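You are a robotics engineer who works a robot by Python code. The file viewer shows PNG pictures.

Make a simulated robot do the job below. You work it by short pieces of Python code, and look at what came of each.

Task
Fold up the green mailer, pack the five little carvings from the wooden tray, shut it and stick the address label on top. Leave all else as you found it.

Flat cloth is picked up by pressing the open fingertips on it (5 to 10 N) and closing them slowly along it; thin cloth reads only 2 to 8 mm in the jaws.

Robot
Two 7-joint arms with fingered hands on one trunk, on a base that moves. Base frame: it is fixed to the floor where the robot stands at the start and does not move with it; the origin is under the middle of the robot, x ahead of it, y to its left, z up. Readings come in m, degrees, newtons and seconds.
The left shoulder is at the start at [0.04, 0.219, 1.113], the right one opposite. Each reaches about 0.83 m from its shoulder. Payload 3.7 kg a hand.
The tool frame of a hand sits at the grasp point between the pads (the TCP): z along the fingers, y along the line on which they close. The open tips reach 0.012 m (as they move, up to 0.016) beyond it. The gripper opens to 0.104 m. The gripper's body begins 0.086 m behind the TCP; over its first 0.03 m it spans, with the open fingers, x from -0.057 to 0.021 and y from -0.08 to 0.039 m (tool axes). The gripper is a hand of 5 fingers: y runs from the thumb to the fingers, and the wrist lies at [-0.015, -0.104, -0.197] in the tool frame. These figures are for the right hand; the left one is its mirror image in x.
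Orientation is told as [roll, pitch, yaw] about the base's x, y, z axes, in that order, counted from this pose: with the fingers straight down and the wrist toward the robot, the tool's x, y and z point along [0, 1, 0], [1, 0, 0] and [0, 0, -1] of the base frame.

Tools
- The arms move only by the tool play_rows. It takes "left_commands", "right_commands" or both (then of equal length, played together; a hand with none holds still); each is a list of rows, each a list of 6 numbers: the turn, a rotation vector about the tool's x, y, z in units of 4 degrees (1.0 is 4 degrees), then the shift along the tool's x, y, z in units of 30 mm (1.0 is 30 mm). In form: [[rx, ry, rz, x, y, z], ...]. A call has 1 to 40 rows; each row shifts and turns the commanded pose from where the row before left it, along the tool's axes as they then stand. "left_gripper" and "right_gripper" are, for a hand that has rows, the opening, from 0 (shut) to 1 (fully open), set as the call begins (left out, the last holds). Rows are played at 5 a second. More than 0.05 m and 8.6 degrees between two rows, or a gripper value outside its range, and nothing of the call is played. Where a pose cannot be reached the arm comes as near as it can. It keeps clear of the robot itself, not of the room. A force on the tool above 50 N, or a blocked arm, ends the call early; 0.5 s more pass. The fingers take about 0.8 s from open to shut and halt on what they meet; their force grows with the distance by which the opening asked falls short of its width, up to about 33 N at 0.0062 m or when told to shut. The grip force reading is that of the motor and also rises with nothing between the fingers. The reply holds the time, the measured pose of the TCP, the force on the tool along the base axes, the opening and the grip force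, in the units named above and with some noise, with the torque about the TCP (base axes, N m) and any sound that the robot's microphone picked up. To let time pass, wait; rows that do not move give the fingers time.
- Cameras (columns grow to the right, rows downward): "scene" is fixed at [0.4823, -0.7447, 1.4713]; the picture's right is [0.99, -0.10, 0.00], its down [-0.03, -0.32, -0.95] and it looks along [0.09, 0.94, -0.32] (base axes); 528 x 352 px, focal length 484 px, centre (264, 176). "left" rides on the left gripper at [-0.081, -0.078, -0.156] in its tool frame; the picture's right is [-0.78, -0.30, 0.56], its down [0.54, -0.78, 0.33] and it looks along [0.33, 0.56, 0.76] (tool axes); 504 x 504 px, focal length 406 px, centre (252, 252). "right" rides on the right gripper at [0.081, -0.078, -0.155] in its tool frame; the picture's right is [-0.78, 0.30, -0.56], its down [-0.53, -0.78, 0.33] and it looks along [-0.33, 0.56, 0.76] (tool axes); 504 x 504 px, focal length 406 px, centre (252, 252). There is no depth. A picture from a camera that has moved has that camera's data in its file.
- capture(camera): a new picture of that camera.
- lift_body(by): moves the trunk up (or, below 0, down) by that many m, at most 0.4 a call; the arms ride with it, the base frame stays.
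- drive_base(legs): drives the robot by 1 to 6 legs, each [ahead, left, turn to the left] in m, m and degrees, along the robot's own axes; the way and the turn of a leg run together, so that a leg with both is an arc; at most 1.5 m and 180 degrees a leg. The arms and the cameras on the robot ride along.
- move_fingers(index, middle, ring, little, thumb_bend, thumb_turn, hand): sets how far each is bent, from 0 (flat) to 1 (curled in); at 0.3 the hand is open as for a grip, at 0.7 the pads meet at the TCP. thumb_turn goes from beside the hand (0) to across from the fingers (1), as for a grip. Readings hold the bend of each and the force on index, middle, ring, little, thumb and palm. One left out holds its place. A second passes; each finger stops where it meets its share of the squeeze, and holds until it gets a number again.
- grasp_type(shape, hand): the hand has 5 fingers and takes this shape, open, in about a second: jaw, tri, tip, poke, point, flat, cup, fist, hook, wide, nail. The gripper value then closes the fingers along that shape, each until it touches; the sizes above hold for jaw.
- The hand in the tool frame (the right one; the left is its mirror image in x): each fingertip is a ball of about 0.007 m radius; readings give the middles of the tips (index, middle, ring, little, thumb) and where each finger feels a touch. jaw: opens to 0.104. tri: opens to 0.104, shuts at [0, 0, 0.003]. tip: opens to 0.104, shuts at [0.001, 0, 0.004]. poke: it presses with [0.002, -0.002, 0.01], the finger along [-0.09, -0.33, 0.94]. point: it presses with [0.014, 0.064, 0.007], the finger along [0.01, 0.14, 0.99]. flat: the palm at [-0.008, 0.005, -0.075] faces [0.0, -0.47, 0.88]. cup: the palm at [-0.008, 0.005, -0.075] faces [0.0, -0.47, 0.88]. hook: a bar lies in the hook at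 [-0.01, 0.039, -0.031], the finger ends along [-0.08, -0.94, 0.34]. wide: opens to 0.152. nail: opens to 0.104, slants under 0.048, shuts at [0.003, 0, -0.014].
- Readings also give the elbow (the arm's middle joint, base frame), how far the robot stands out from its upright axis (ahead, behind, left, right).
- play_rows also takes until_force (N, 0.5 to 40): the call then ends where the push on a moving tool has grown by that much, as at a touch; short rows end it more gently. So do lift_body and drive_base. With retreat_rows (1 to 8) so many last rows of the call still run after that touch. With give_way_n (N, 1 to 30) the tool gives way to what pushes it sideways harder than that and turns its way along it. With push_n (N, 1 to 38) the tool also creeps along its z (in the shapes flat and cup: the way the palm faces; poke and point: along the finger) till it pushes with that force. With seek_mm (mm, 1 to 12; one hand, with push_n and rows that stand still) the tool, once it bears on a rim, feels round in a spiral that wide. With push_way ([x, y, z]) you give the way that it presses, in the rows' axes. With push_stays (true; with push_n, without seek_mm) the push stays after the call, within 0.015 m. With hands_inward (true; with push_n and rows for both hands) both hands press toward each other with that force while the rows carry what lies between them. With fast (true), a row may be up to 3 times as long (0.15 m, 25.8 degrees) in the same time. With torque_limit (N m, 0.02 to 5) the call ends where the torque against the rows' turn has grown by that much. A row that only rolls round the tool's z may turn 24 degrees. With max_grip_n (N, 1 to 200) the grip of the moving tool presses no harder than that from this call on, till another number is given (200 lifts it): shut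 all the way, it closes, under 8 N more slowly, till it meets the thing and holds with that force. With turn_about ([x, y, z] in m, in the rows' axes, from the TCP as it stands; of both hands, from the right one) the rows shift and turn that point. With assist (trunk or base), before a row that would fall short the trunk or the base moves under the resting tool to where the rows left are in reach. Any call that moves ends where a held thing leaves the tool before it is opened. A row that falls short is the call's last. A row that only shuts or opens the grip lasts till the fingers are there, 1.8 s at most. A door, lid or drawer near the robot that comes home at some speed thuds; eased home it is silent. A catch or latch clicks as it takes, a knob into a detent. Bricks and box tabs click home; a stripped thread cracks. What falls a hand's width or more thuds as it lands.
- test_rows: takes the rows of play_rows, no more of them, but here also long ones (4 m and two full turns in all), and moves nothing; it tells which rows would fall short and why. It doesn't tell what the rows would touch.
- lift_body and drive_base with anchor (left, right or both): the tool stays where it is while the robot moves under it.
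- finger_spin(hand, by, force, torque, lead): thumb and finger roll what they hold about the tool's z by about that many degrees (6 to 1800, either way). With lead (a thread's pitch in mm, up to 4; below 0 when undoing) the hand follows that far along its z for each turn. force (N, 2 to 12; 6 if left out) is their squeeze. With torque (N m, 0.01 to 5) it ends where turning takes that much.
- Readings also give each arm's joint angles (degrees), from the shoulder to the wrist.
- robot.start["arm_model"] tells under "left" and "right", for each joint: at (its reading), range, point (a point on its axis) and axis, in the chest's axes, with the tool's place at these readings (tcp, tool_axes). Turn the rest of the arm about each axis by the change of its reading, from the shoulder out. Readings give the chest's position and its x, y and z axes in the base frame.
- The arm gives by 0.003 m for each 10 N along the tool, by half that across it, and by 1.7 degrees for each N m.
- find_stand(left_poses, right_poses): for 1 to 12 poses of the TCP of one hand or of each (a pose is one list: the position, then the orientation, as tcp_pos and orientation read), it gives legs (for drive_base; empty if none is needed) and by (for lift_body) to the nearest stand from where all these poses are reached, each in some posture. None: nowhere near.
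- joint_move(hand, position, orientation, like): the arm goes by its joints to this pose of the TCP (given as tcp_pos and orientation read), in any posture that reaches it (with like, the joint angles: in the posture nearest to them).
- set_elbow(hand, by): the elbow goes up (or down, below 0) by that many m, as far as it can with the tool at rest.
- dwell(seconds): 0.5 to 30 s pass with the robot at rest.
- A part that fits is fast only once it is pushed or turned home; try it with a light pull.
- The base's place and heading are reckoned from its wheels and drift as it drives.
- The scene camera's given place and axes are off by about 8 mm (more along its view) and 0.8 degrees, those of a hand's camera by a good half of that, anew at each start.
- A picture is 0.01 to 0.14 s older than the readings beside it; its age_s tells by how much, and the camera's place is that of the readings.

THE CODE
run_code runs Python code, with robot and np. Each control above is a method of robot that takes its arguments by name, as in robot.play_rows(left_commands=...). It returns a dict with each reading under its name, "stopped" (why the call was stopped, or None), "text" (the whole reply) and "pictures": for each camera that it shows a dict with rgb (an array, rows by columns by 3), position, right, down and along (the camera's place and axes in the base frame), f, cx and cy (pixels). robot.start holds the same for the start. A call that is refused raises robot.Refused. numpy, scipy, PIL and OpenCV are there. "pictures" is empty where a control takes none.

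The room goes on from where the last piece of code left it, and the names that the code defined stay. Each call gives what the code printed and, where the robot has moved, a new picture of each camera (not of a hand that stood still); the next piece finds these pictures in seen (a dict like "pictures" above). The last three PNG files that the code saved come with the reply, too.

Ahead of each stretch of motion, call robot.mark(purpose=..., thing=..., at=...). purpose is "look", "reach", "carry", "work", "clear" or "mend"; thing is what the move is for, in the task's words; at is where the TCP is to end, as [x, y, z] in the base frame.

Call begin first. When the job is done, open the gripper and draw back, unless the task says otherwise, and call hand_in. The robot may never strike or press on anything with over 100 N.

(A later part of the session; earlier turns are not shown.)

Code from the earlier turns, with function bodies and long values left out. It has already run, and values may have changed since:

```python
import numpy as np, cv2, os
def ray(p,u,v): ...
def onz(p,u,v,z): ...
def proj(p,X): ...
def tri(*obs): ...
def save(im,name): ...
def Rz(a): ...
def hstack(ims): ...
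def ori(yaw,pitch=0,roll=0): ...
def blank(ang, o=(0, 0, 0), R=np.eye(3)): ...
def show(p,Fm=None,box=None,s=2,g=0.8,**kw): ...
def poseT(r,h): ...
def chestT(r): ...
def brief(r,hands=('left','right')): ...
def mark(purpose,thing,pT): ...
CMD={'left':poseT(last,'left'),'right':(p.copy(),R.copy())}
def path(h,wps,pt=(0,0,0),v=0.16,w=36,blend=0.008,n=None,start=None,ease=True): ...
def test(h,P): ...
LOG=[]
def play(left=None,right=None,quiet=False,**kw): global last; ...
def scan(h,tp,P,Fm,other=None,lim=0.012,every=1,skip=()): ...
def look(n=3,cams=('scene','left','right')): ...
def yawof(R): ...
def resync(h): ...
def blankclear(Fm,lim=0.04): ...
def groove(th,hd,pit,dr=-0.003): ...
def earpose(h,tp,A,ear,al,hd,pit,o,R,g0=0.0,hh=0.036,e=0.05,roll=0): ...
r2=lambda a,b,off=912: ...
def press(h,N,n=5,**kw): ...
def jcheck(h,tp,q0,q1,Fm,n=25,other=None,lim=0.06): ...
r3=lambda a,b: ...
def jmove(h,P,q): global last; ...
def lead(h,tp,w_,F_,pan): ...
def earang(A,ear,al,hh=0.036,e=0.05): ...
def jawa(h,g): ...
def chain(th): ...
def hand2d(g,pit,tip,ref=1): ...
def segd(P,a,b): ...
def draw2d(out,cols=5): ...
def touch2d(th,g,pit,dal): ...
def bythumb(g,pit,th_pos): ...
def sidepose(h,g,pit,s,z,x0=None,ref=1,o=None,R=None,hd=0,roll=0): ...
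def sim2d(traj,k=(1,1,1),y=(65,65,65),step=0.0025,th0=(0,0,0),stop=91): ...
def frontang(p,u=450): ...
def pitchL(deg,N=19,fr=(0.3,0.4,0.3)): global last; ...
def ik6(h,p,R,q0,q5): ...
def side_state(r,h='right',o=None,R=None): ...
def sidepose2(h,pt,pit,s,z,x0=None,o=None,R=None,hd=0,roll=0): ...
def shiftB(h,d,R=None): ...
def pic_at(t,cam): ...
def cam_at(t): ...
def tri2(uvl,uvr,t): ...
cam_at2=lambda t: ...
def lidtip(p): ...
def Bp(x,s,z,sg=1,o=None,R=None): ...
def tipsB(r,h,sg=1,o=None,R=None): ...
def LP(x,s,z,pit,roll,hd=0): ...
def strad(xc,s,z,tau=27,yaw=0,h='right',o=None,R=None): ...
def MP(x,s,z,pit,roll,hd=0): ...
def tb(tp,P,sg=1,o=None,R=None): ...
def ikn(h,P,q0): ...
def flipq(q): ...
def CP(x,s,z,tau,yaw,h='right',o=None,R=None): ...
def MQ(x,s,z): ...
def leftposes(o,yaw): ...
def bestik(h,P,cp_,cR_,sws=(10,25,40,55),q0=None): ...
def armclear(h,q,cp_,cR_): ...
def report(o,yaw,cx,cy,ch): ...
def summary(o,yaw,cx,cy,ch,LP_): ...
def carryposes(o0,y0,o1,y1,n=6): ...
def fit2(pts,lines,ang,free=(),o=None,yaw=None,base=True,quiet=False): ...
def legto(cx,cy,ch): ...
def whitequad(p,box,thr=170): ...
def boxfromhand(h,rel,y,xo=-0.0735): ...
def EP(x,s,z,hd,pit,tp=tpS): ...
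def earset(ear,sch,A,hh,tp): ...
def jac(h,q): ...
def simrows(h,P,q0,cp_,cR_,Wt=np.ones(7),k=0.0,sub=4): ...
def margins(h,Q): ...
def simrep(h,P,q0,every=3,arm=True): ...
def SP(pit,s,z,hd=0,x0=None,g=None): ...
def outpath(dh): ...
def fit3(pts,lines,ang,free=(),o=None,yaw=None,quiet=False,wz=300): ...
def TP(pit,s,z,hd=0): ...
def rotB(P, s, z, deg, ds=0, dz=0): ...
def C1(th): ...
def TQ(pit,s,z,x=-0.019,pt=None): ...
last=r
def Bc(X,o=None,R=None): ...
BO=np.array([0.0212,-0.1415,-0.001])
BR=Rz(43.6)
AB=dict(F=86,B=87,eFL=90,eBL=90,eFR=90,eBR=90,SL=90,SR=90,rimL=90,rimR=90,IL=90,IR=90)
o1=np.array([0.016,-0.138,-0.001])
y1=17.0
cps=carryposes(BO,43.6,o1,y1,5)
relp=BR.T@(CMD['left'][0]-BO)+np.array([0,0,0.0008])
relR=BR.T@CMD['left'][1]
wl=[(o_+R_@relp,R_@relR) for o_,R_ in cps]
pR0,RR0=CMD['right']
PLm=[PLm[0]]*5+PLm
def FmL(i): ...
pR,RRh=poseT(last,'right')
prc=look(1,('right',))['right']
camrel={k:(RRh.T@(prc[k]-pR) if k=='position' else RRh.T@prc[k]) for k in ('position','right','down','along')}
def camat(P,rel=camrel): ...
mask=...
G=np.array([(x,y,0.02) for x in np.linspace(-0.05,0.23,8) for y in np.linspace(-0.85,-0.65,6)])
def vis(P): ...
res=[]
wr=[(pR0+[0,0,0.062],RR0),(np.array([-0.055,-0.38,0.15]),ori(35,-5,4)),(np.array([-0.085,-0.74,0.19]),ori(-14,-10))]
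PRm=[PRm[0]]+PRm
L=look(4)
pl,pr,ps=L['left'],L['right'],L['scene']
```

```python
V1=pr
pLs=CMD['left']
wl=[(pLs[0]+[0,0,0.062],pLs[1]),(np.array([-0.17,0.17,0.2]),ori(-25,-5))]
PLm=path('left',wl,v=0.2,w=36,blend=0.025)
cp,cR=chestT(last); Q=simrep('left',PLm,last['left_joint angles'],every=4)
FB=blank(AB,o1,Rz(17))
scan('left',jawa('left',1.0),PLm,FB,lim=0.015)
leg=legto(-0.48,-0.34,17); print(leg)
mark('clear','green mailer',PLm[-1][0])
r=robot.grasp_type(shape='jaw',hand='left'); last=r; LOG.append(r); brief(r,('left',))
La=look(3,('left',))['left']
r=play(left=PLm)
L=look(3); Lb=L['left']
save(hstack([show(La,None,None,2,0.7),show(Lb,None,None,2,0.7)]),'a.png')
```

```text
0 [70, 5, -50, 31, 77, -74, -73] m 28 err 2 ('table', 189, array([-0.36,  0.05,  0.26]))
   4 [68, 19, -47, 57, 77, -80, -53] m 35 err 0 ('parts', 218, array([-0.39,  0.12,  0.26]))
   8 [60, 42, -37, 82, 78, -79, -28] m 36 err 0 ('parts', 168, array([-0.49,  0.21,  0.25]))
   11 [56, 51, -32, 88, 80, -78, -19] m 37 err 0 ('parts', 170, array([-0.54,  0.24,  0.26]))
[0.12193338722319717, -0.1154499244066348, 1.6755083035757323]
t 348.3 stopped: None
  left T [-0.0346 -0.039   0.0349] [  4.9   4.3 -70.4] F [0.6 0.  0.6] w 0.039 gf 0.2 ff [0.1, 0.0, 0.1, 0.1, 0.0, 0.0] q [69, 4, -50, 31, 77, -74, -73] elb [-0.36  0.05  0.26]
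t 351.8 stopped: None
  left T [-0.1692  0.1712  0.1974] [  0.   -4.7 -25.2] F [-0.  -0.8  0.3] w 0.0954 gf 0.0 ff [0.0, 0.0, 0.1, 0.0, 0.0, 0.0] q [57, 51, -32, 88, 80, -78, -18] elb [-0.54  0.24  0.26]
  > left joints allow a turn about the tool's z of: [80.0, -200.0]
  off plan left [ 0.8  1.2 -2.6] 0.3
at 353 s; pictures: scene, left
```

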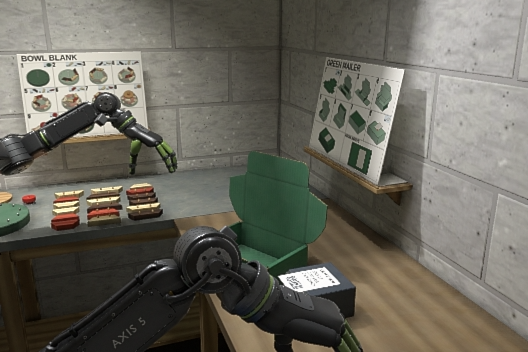

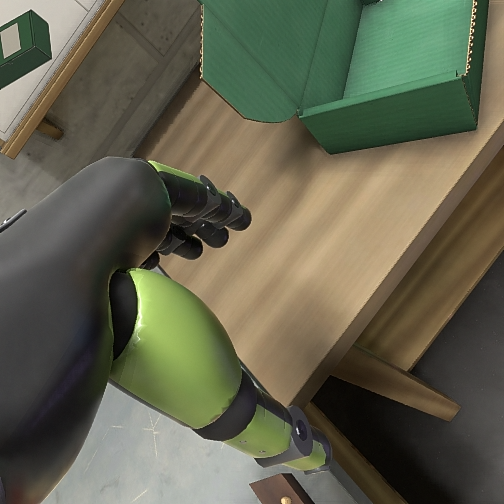

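```python
leg=legto(-0.48,-0.34,17)
def riding(h,cx,cy,ch):
    cp_,cR_=chestT(last); h0=yawof(cR_); p,R=poseT(last,h); return np.array([cx,cy,cp_[2]])+Rz(ch-h0)@(p-cp_)
print(leg,riding('right',-0.48,-0.34,17),riding('left',-0.48,-0.34,17))
mark('reach','carvings in the wooden tray',riding('right',-0.48,-0.34,17))
r=robot.drive_base(legs=[leg]); last=r; LOG.append(r); resync('left'); resync('right'); brief(r)
cp,cR=chestT(last); print(cp,yawof(cR),r['stands out'])
L=look(4); pl,pr,ps=L['left'],L['right'],L['scene']; V2=pr
save(show(pr,None,(0,0,500,500),2,0.75),'a.png')
```

```text
[0.1212690759197817, -0.11737839192273561, 1.6755083035757323] [ 0.081  -0.8038  0.1877] [-0.0329  0.1055  0.1974]
t 354.6 stopped: None
  left T [-0.0293  0.1015  0.1968] [ -0.   -4.9 -23.4] F [-0.   0.6  0. ] w 0.0954 gf 0.1 ff [0.1, 0.1, 0.0, 0.0, 0.0, 0.0] q [56, 52, -32, 89, 80, -78, -18] elb [-0.4   0.16  0.26]
  right T [ 0.0817 -0.8091  0.1882] [ -0.4  -9.5 -12. ] F [ 1.3  0.4 -0.2] w 0.0329 gf 0.1 ff [0.0, 0.0, 0.0, 0.0, 0.1, 0.0] q [-15, 63, 44, 104, 51, -76, 20] elb [-0.31 -0.82  0.23]
[-0.4757 -0.3427  0.3556] 16.76718742835045 [0.638, 0.31, 0.535, 0.675]
at 356 s; pictures: scene, right, left, a.png
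```

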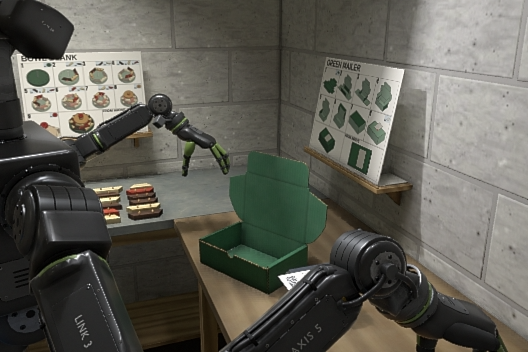

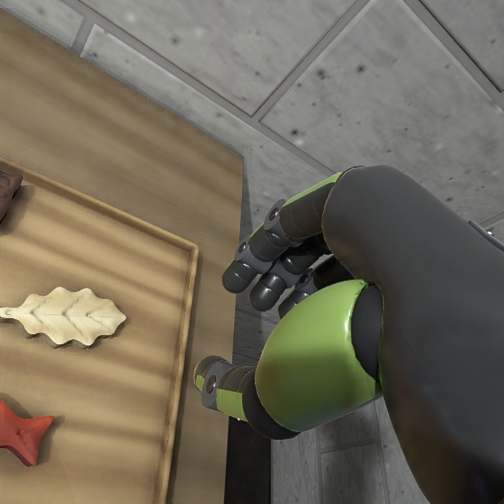

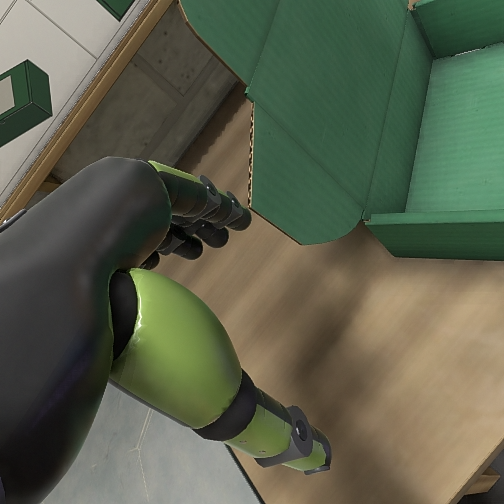

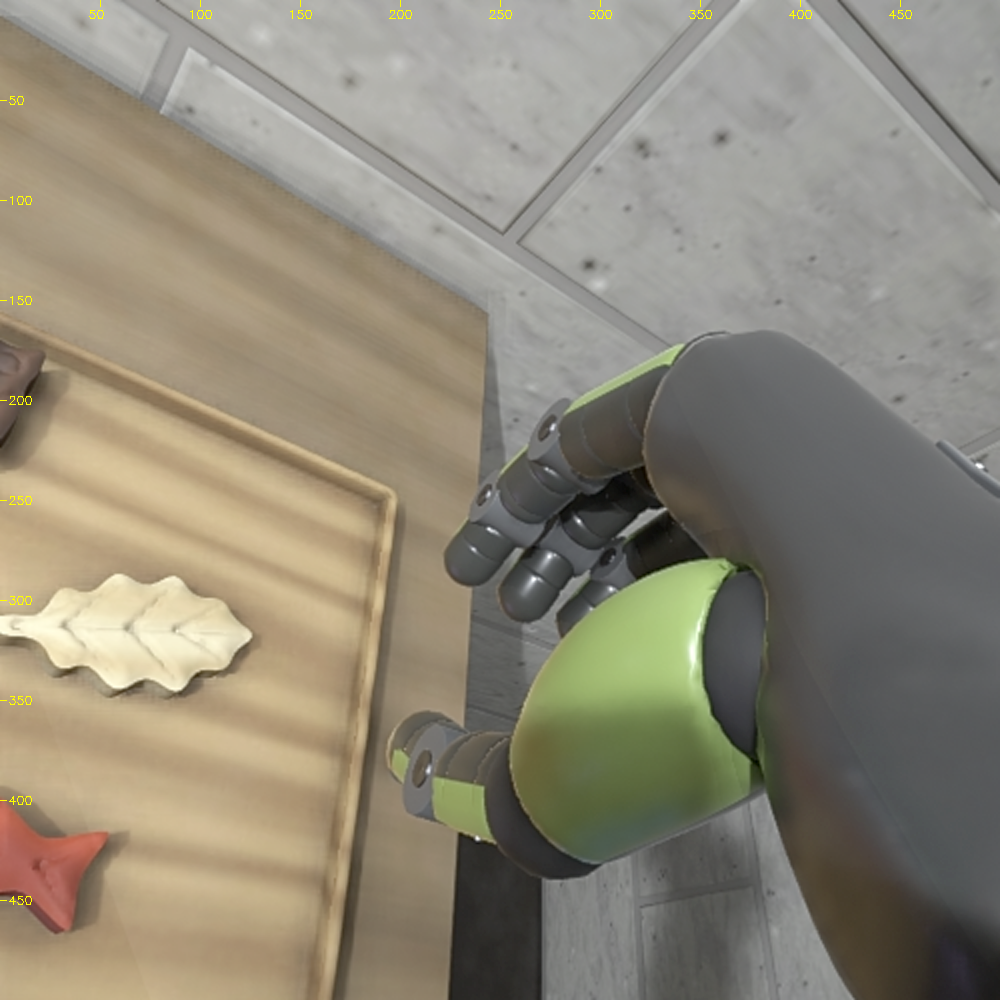

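```python
save(show(V1,None,(0,55,260,235),7,0.8),'a.png'); save(show(V1,None,(0,205,260,410),7,0.8),'b.png'); save(show(V2,None,(0,150,220,490),4,0.8),'c.png')
```

```text
at 356 s; pictures: a.png, b.png, c.png
```

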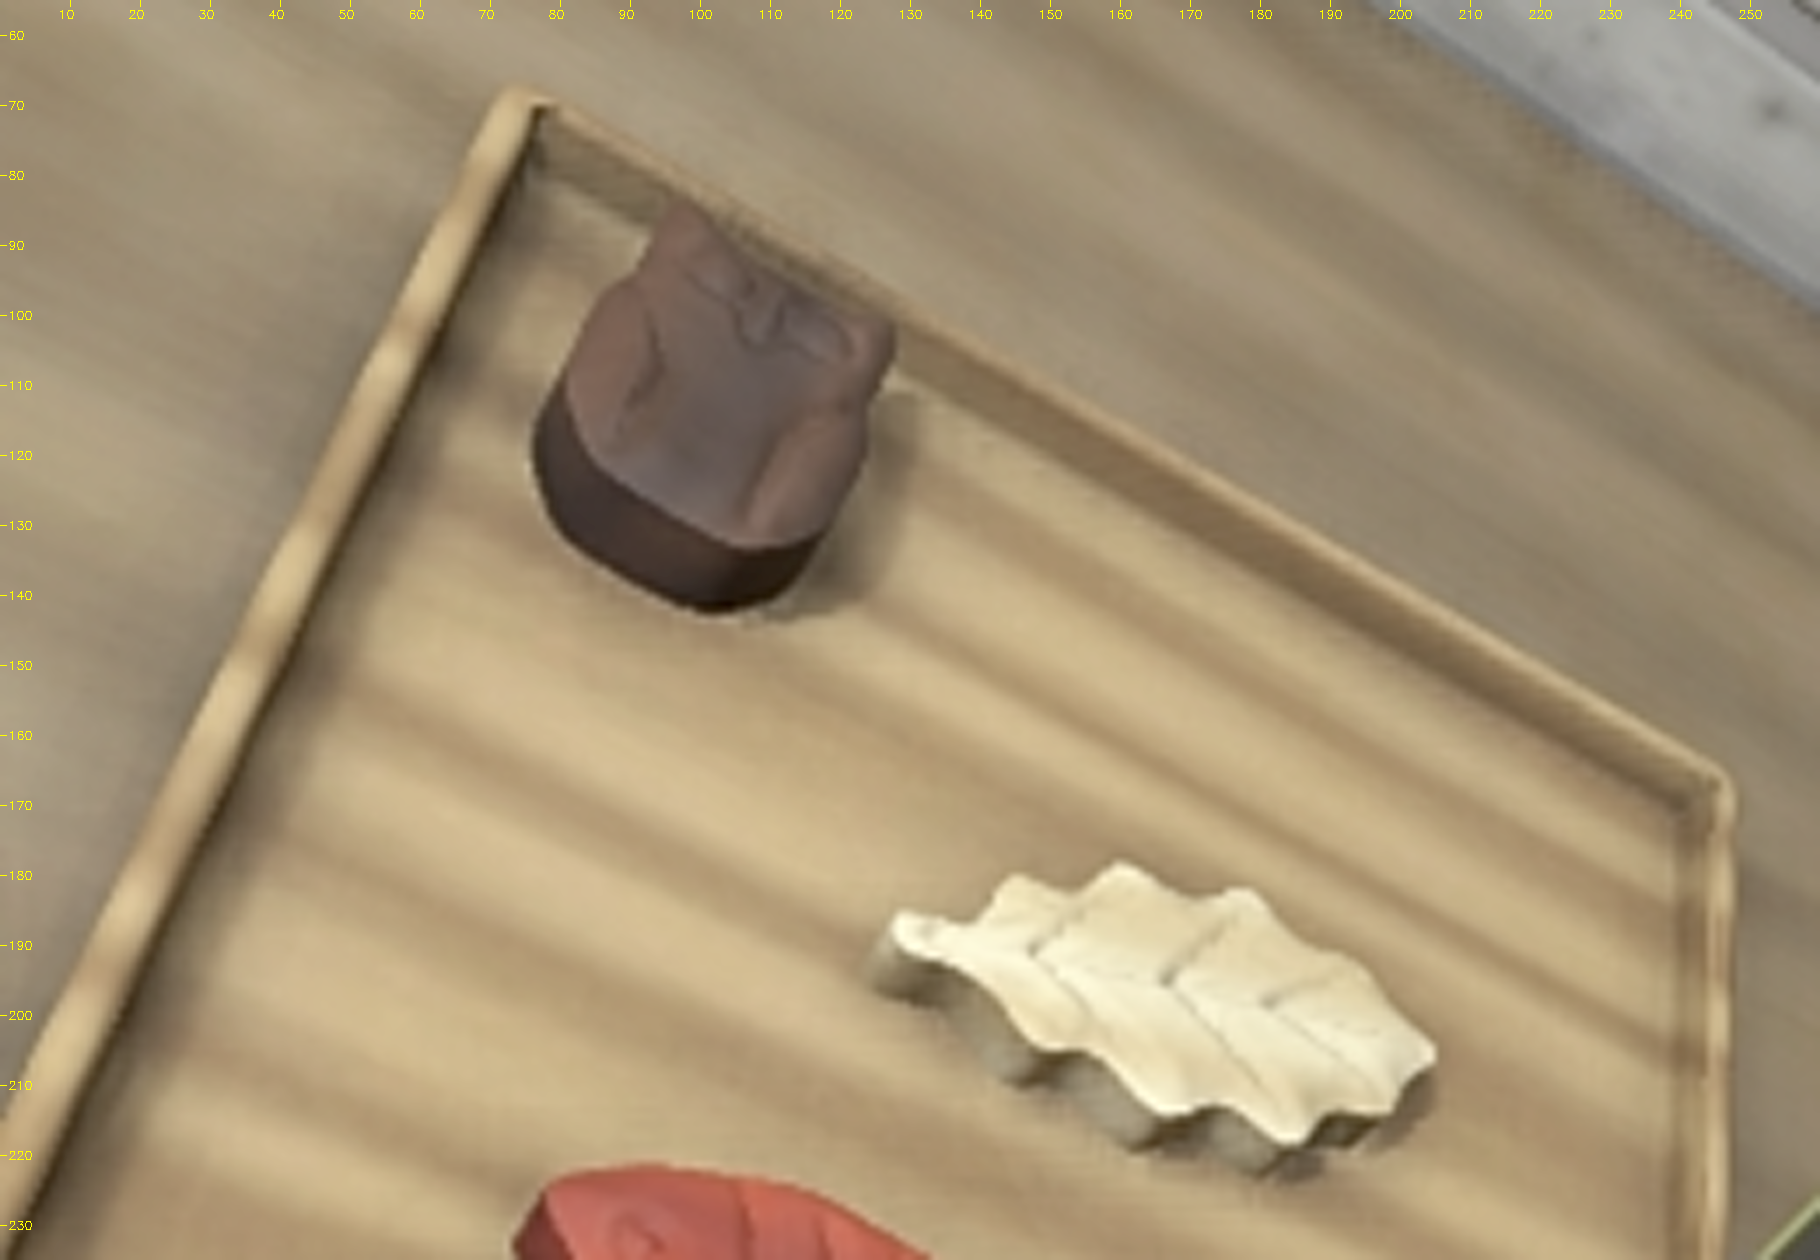

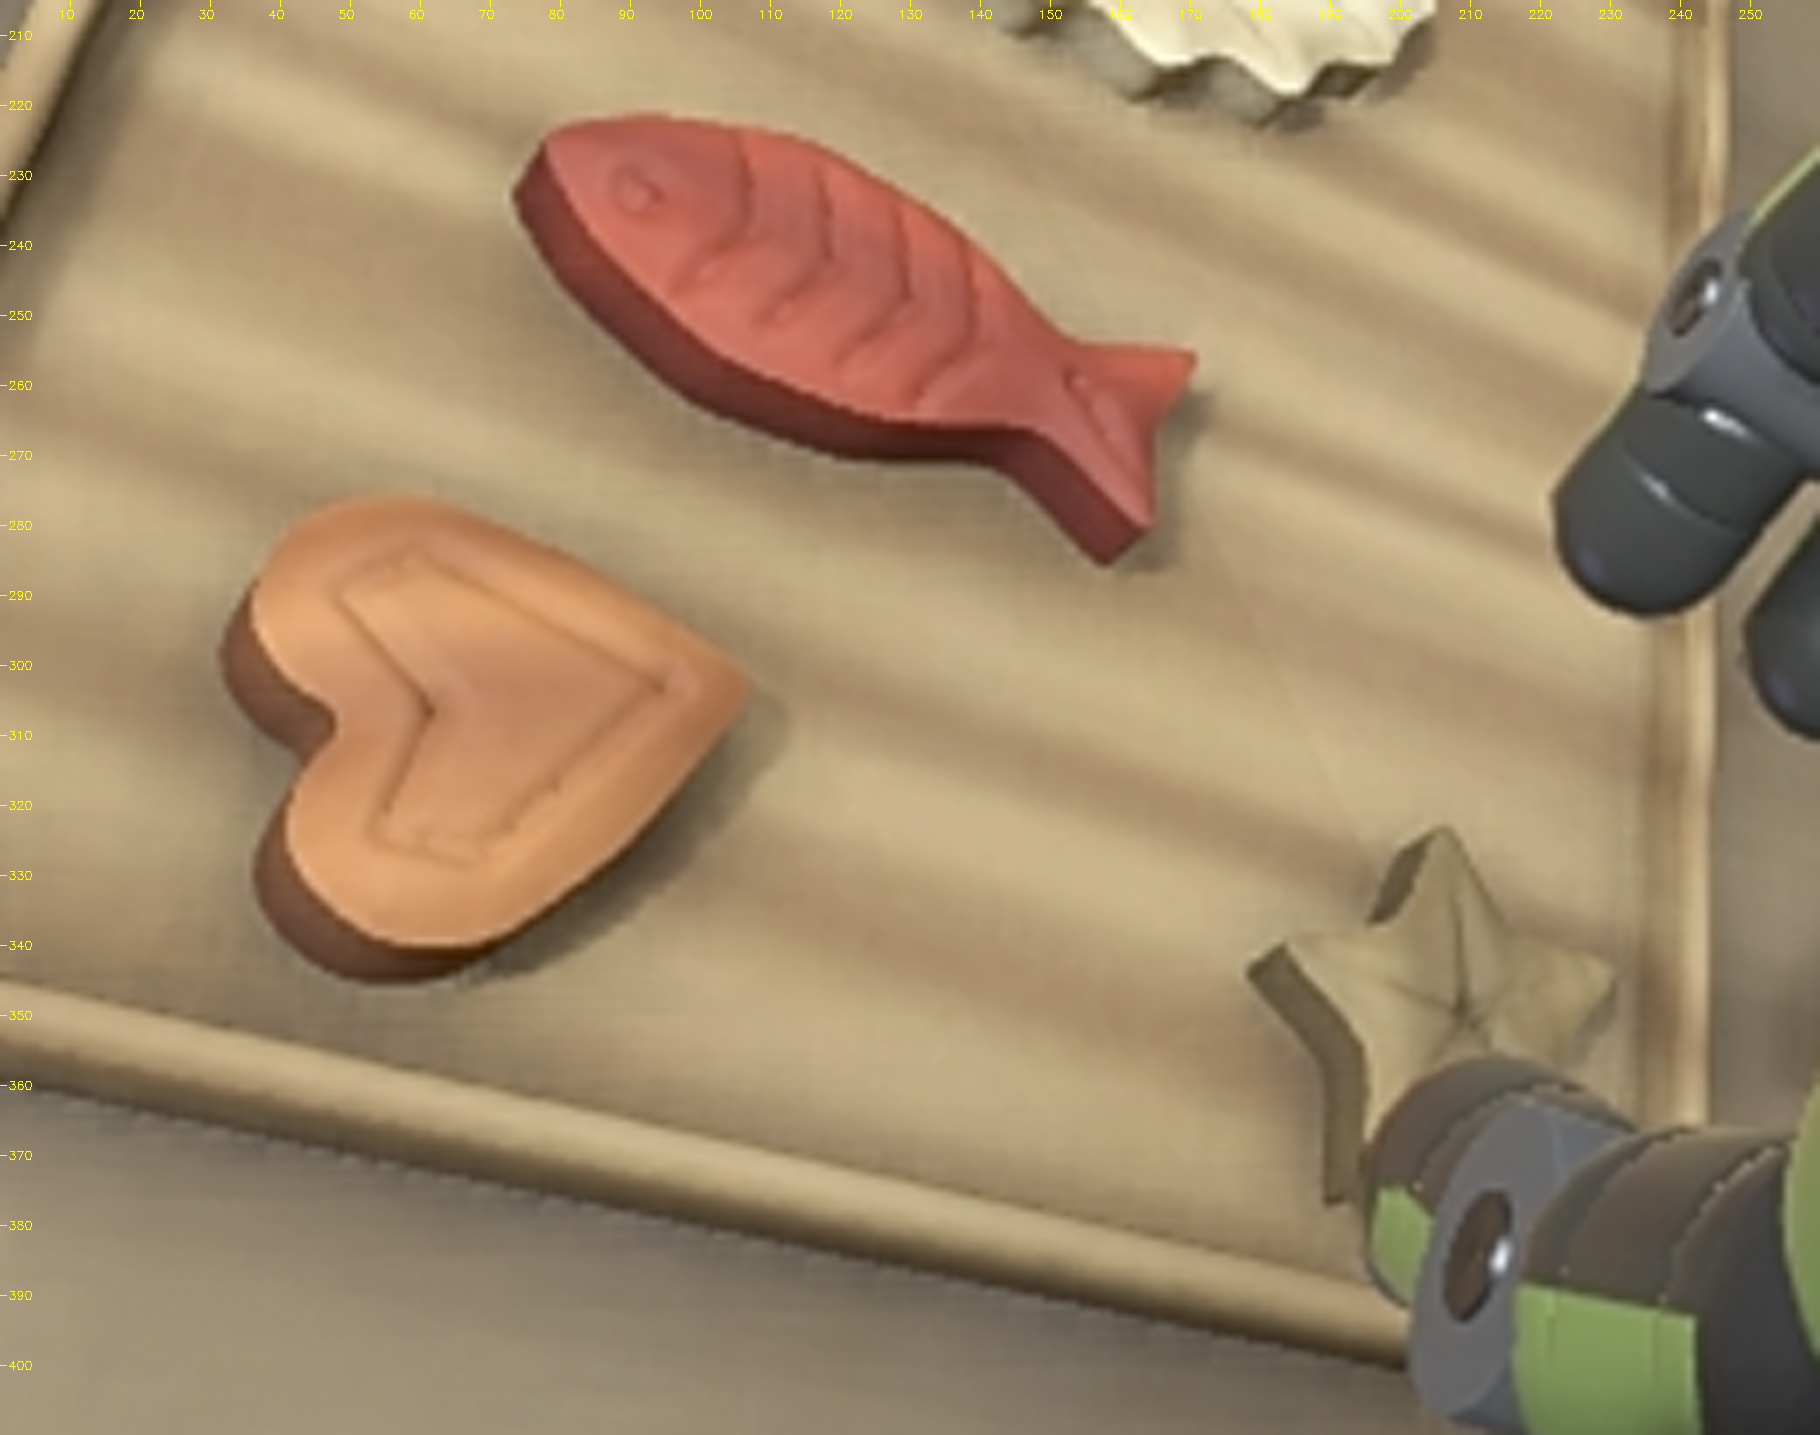

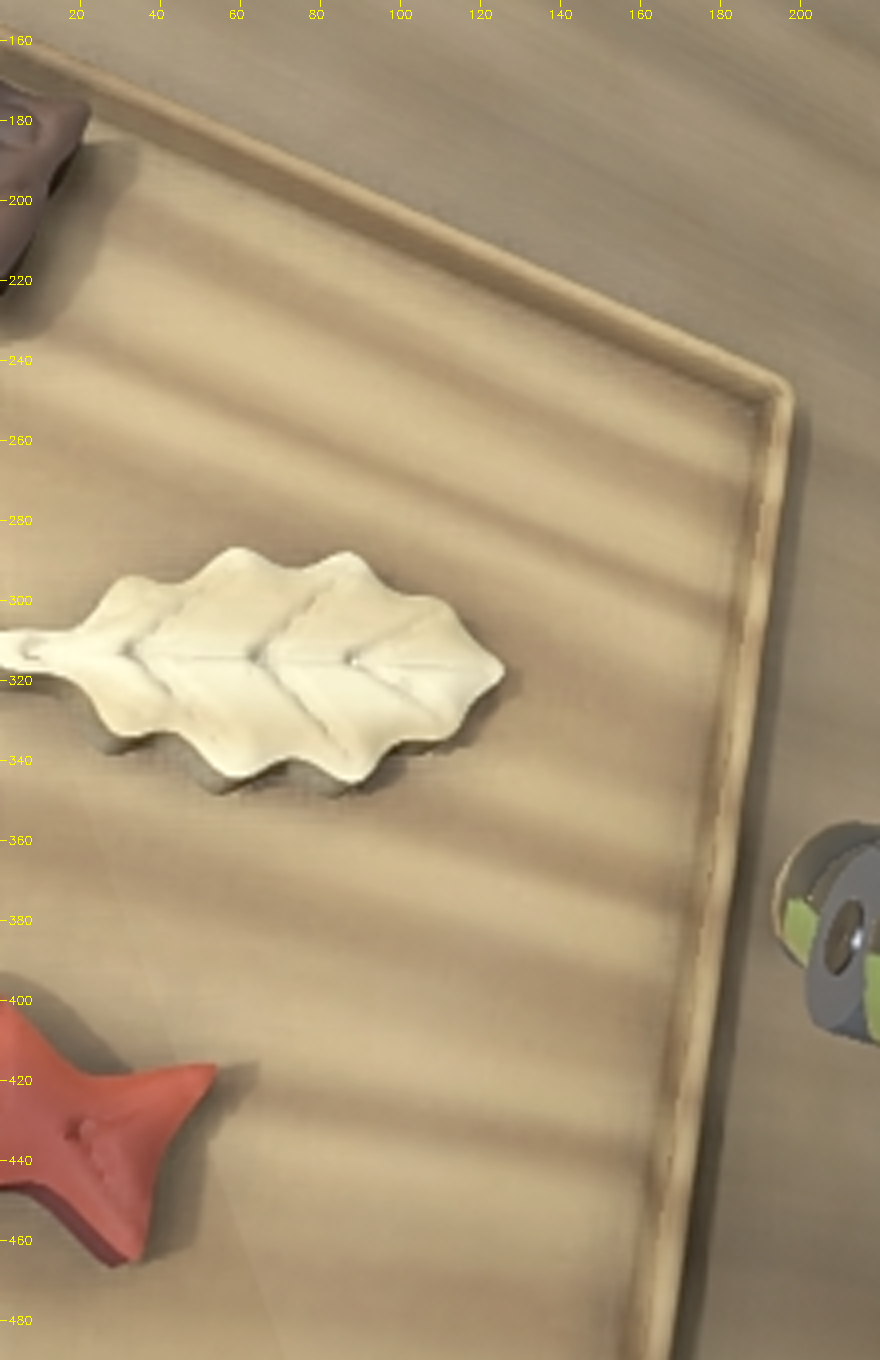

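```python
for nm,a,b in (('leaf tip',(205,205.5),(126,317.5)),('leaf vein3',(181,198),(88,315)),('leaf vein2',(167,195),(64.5,314)),('leaf vein1',(147.5,191),(33,313)),('leaf lobe',(185,218.5),(88,345.5)),('fish tail up',(171,255.5),(54,416.5)),('fish tail lo',(164.5,280),(35,464.5)),('fish tail lo bottom',(157.5,286),(28,467)),('owl ear',(127.5,102),(22,176.5)),('tray corner top',(246,166.5),(196,246)),('tray floor corner',(239.5,171.5),(187,252.5)),('table corner',(272,107),(243.5,157))):
    X,e=tri((V1,*a),(V2,*b)); print(nm,np.round(X,4),np.round(np.array(e)*1000,1))
def height(p,top,bot,z0):
    B=onz(p,*bot,z0); o,d=ray(p,*top); t=((B-o)[:2]@d[:2])/(d[:2]@d[:2]); return (o+d*t)[2]-z0
for nm,t,b in (('fish nose',(77.7,226),(73.3,233)),('fish tail',(164.5,280),(157.5,286)),('leaf lobe',(185,218.5),(181,223)),('leaf stem',(127.5,188),(124,195)),('star',(183.3,340),(178,343.7)),('owl',(107,133),(101.5,142.3)),('heart',(41,322),(36.3,330)),('tray',(246,166.5),(239.5,171.5))):
    print(nm,round(height(V1,t,b,0.004)*1000,1))
```

```text
leaf tip [ 0.1561 -0.814   0.0092] [0.7 0.7]
leaf vein3 [ 0.1464 -0.7817  0.013 ] [0.2 0.2]
leaf vein2 [ 0.1412 -0.7648  0.0132] [0.5 0.5]
leaf vein1 [ 0.1354 -0.7436  0.012 ] [0.4 0.4]
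leaf lobe [ 0.1224 -0.7895  0.0118] [1.2 1.2]
fish tail up [ 0.0677 -0.7798  0.0136] [0.6 0.6]
fish tail lo [ 0.0378 -0.777   0.014 ] [0.5 0.5]
fish tail lo bottom [ 0.0375 -0.7763  0.0004] [0.8 0.8]
owl ear [ 0.2464 -0.6973  0.0153] [1.1 1.1]
tray corner top [ 0.2612 -0.8713  0.0081] [1.2 1.2]
tray floor corner [ 0.2537 -0.8655  0.0009] [1.4 1.4]
table corner [ 0.4543 -0.9289  0.001 ] [0.5 0.5]
fish nose 12.4
fish tail 14.3
leaf lobe 9.3
leaf stem 11.5
star 10.2
owl 15.3
heart 16.3
tray 13.3
at 356 s; pictures: none, as the robot has not moved
```

```python
def z7(pts,org): return [(org[0]+u/7,org[1]+v/7) for u,v in pts]
OUT={
'owl':(z7([(685,203),(735,260),(830,305),(885,315),(895,345),(868,405),(862,460),(825,530),(770,548),(710,535),(620,480),(575,425),(568,375),(595,300),(640,265),(655,225)],(0,55)),0.0165),
'leaf':(z7([(893,920),(905,911),(975,925),(1015,874),(1070,895),(1122,863),(1185,895),(1245,888),(1290,940),(1350,960),(1437,1055),(1390,1110),(1335,1115),(1292,1143),(1225,1103),(1165,1113),(1090,1050),(1040,1045),(965,970),(905,950)],(0,55)),0.0115),
'fish':(z7([(543,147),(590,122),(660,113),(800,135),(920,195),(1000,265),(1065,343),(1197,352),(1158,430),(1152,525),(1035,427),(930,425),(830,405),(720,350),(610,255)],(0,205)),0.014),
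'heart':(z7([(750,690),(690,780),(620,860),(540,910),(450,945),(370,938),(305,890),(287,820),(305,765),(335,735),(325,703),(280,670),(252,610),(275,550),(330,508),(410,497),(500,520),(620,585),(700,645)],(0,205)),0.017),
'star':(z7([(1445,827),(1510,950),(1617,970),(1560,1070),(1585,1195),(1470,1150),(1372,1175),(1365,1050),(1285,942),(1395,915)],(0,205)),0.0115)}
CV={k:np.array([onz(V1,u,v,z)[:2] for u,v in uv]) for k,(uv,z) in OUT.items()}; CH={k:z for k,(uv,z) in OUT.items()}
def topview(p,box,z,s=4000):
    x0,x1,y0,y1=box; xs=np.arange(x1,x0,-1/s); ys=np.arange(y1,y0,-1/s); X,Y=np.meshgrid(xs,ys,indexing='ij')
    uv=proj(p,np.stack([X,Y,np.full_like(X,z)],-1)).astype(np.float32)
    im=cv2.remap(np.ascontiguousarray(p['rgb']).astype(np.uint8),uv[...,0]-0.5,uv[...,1]-0.5,cv2.INTER_CUBIC)
    f=lambda P:np.stack([(y1-np.asarray(P)[...,1])*s,(x1-np.asarray(P)[...,0])*s],-1)
    for x in np.arange(np.ceil(x0*50)/50,x1,0.02): v=int((x1-x)*s); cv2.line(im,(0,v),(12,v),(255,255,0),1); cv2.putText(im,'%.2f'%x,(14,v+4),0,0.4,(255,255,0),1)
    for y in np.arange(np.ceil(y0*50)/50,y1,0.02): u=int((y1-y)*s); cv2.line(im,(u,0),(u,12),(255,255,0),1); cv2.putText(im,'%.2f'%y,(u-18,24),0,0.4,(255,255,0),1)
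    return im,f
im,f=topview(V1,(-0.09,0.28,-0.89,-0.61),0.013,3500)
def cen(P):
    m=cv2.moments((P*1000).astype(np.float32)); return np.array([m['m10'],m['m01']])/m['m00']/1000,m['m00']
for k,P in CV.items():
    cv2.polylines(im,[f(P).astype(np.int32)],True,(255,0,255),1); c,a_=cen(P); rr=cv2.minAreaRect((P*1000).astype(np.float32)); print(k,np.round(c,4),round(a_),np.round(rr[1]),round(rr[2]))
save(im,'a.png')
save(show(pl,blank(AB,o1,Rz(17)),(150,0,504,300),4,0.7),'b.png'); save(show(ps,blank(AB,o1,Rz(17)),(180,140,350,310),6,0.7),'c.png')
```

```text
owl [ 0.2123 -0.6784] 2342 [66. 43.] 1
leaf [ 0.1418 -0.7714] 2726 [84. 54.] 78
fish [ 0.0566 -0.734 ] 2331 [90. 37.] 84
heart [-0.0163 -0.7021] 1840 [50. 50.] 66
star [-0.0183 -0.8337] 1306 [51. 51.] 84
at 356 s; pictures: a.png, b.png, c.png
```

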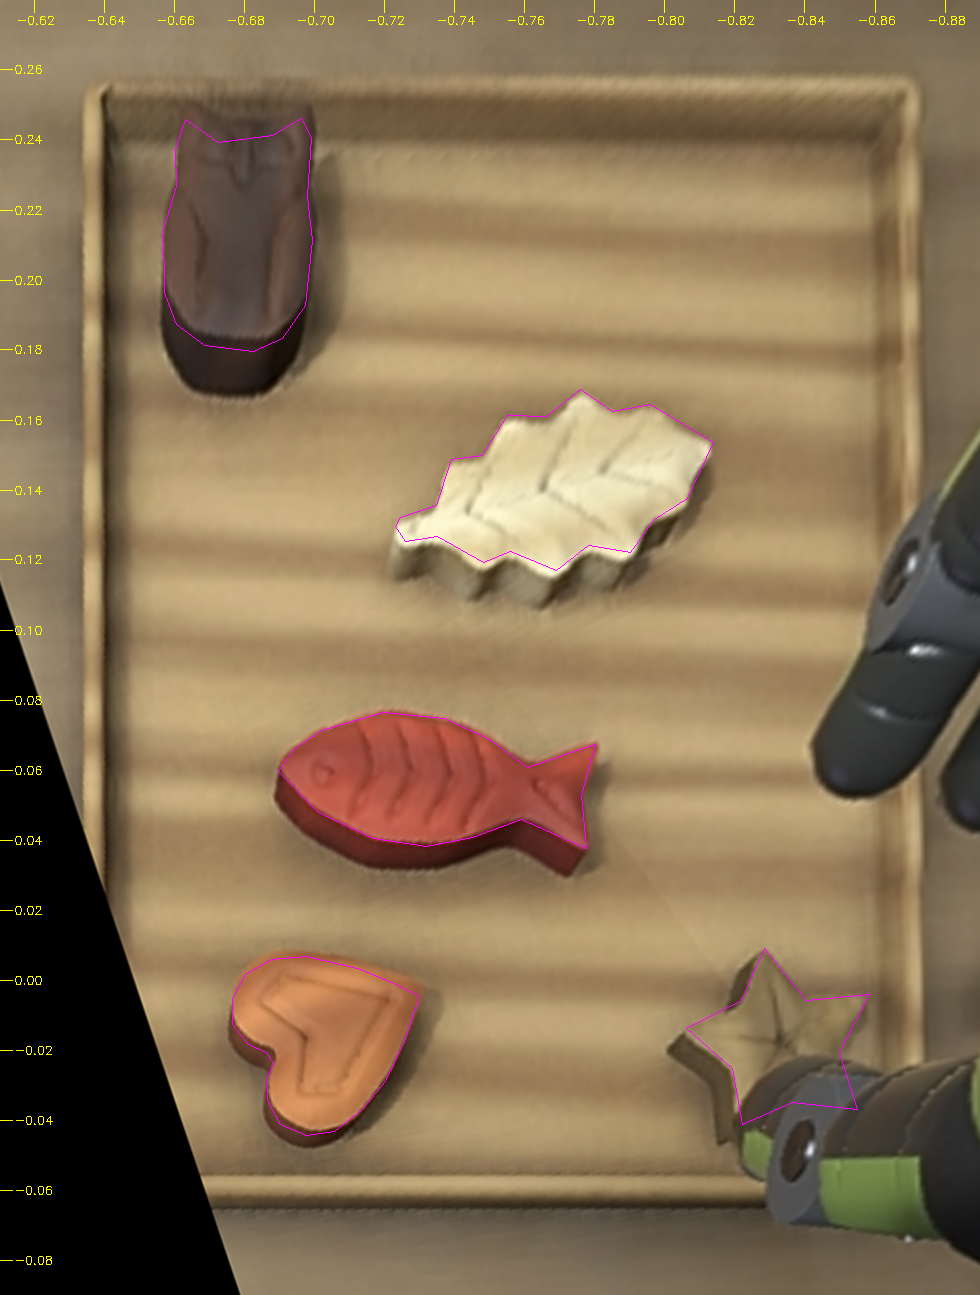

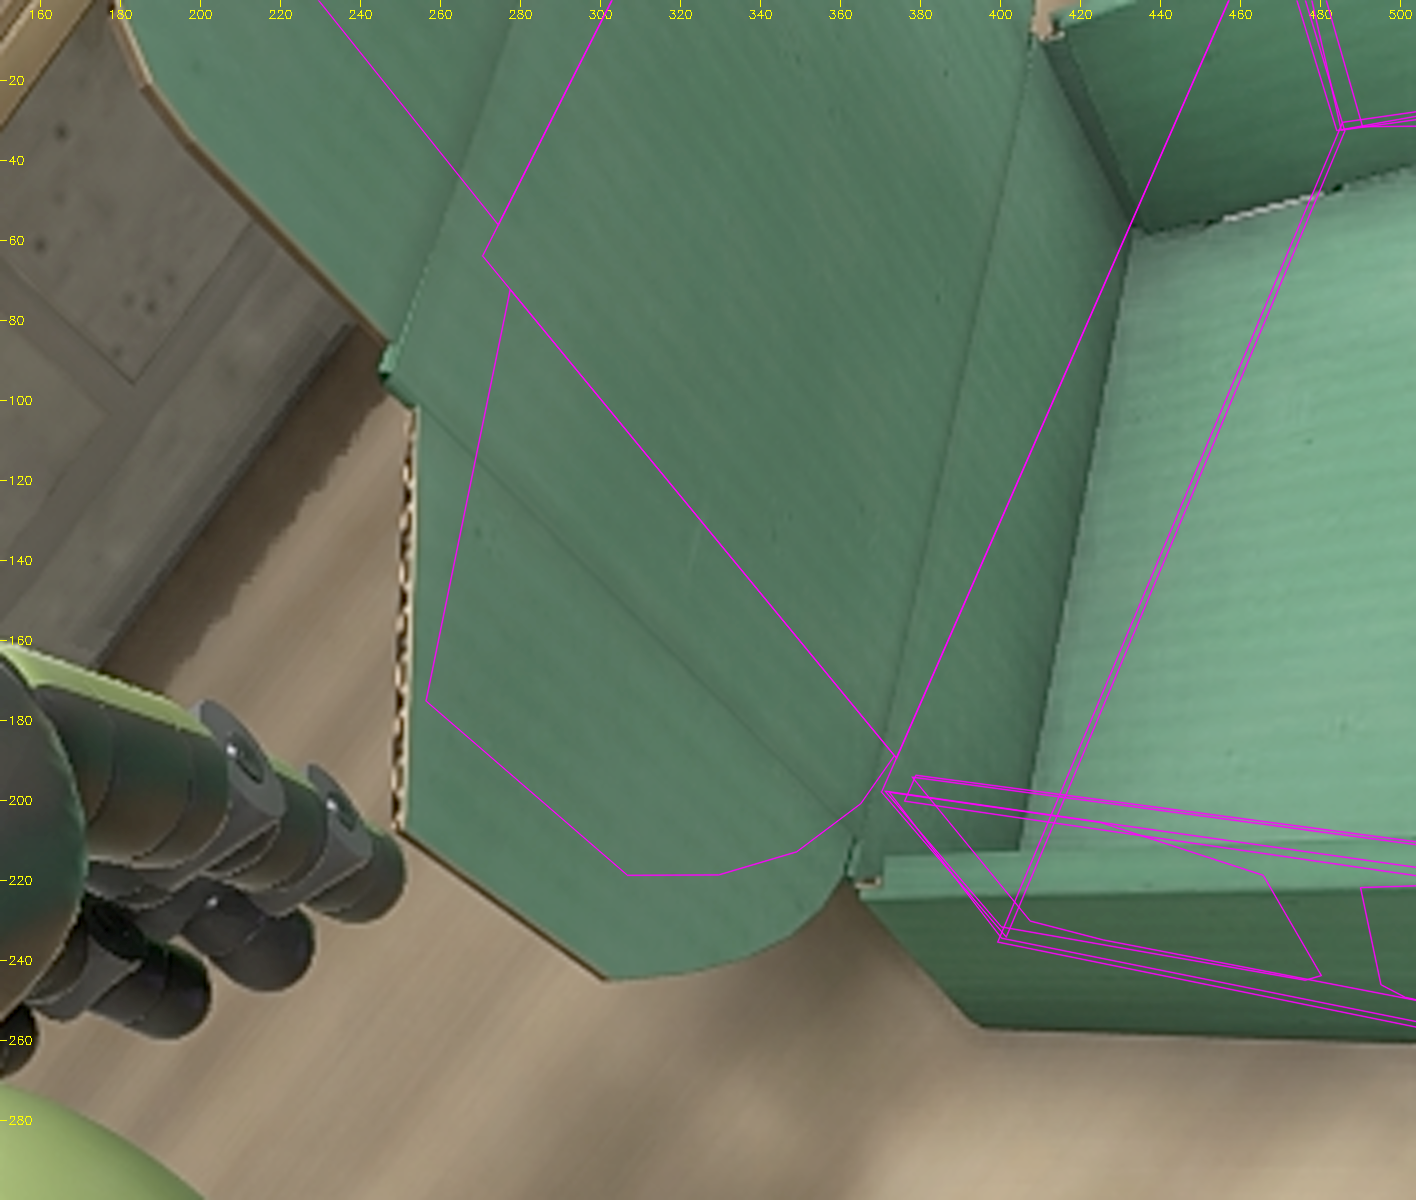

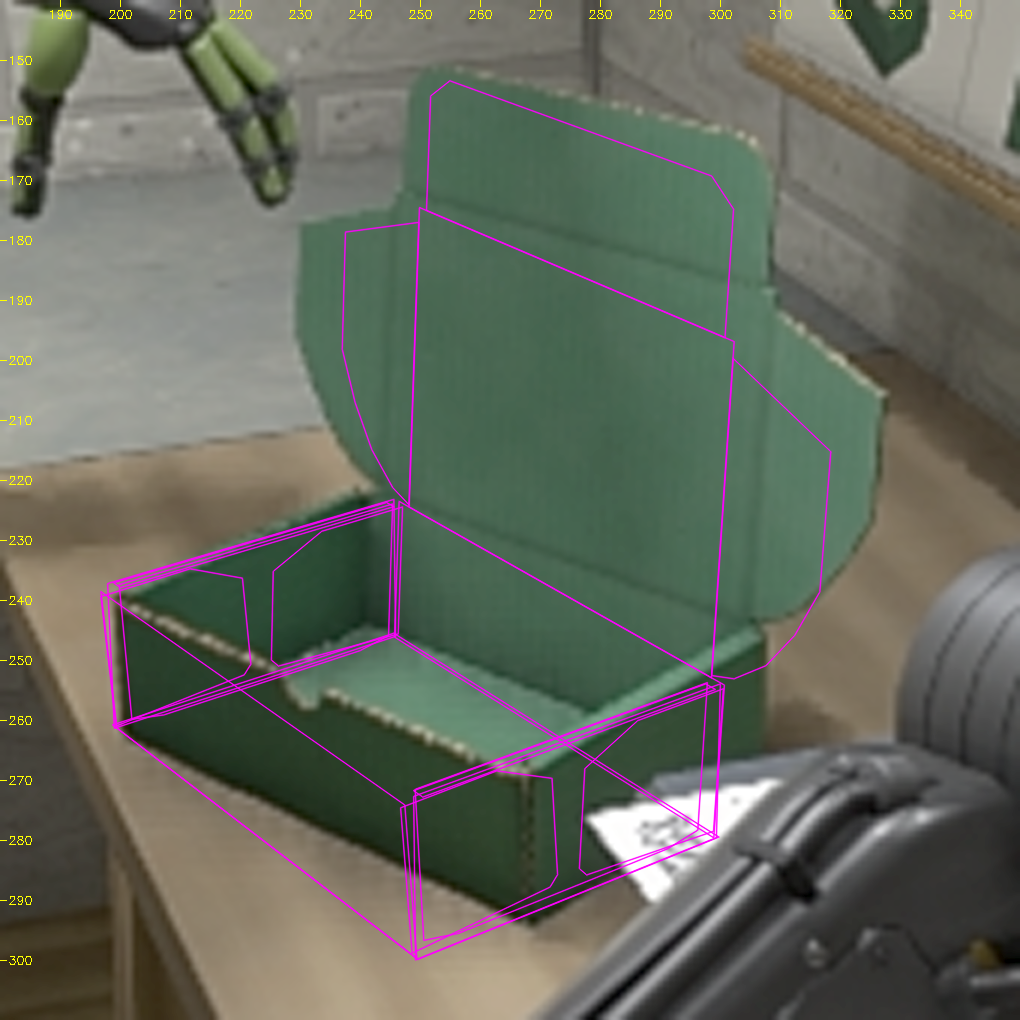

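```python
ptsL=[(pl,'lid',(0.29,0.1075),(245.5,93)),(pl,'DL',(0.263,0.166),(249.3,207.5)),(pl,'DL',(0.205,0.166),(300.8,245)),(pl,'B',(0.145,0.1155),(362.5,220)),(pl,'base',(0.0765,0.118,-0.001),(394.5,256.8)),(pl,'B',(0.145,-0.1155),(409,9)),(pl,'base',(0.075,-0.1095,0.001),(433.8,59))]
ptsS=[(ps,'base',(-0.077,0.118,-0.001),(199.7,261.3)),(ps,'base',(-0.077,-0.118,-0.001),(268.8,294.2)),(ps,'F',(-0.144,-0.1155),(268,268.3)),(ps,'lid',(0.29,-0.1075),(309.2,188.3)),(ps,'DR',(0.263,-0.166),(328,205.8)),(ps,'DL',(0.263,0.166),(230,177.2))]
aL,oL,RL=fit2(ptsL,[],AB,free=('B','lid'),o=o1,yaw=28)
aS,oS,RS=fit2(ptsS,[],AB,free=('F','B'),o=o1,yaw=28)
aB,oB,RB_=fit2(ptsL+ptsS,[],AB,free=('F','B','lid','DL','DR'),o=o1,yaw=28)
print(blankclear(blank(aB,oB,RB_),0.08))
save(show(pl,blank(aB,oB,RB_),(150,0,504,300),4,0.7),'b.png'); save(show(ps,blank(aB,oB,RB_),(180,140,350,310),6,0.7),'c.png')
```

```text
fit o [ 0.0358 -0.1261 -0.001 ] yaw 28.4 {'B': 85.1, 'lid': 0.1} res [ 1.   4.  -0.9 -1.1  2.7  0.8 -2.5 -1.1  0.  -1.9 -0.1 -2.7  0.1  0.8]
fit o [ 0.0371 -0.1206 -0.001 ] yaw 29.5 {'F': 88.8, 'B': 86.1} res [ 0.9  1.4 -0.3 -0.1 -0.4 -0.6 -0.1  0.7  0.1 -0.8 -0.1 -0.1]
fit o [ 0.036 -0.126 -0.001] yaw 28.6 {'F': 91.6, 'B': 85.6, 'lid': -0.3, 'DL': -1.7, 'DR': 3.8} res [ 2.3  3.8 -1.5 -0.6  1.9  1.2 -1.8 -0.9  0.1 -1.6 -0.1 -2.6 -0.5  1.1  1.1  2.  -0.8  1.3  0.1  0.1  1.1  1.6  0.2  0.6  2.1  0.1]
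{'disp': ('base', 39), 'label': ('SR', 45)}
at 356 s; pictures: b.png, c.png
```

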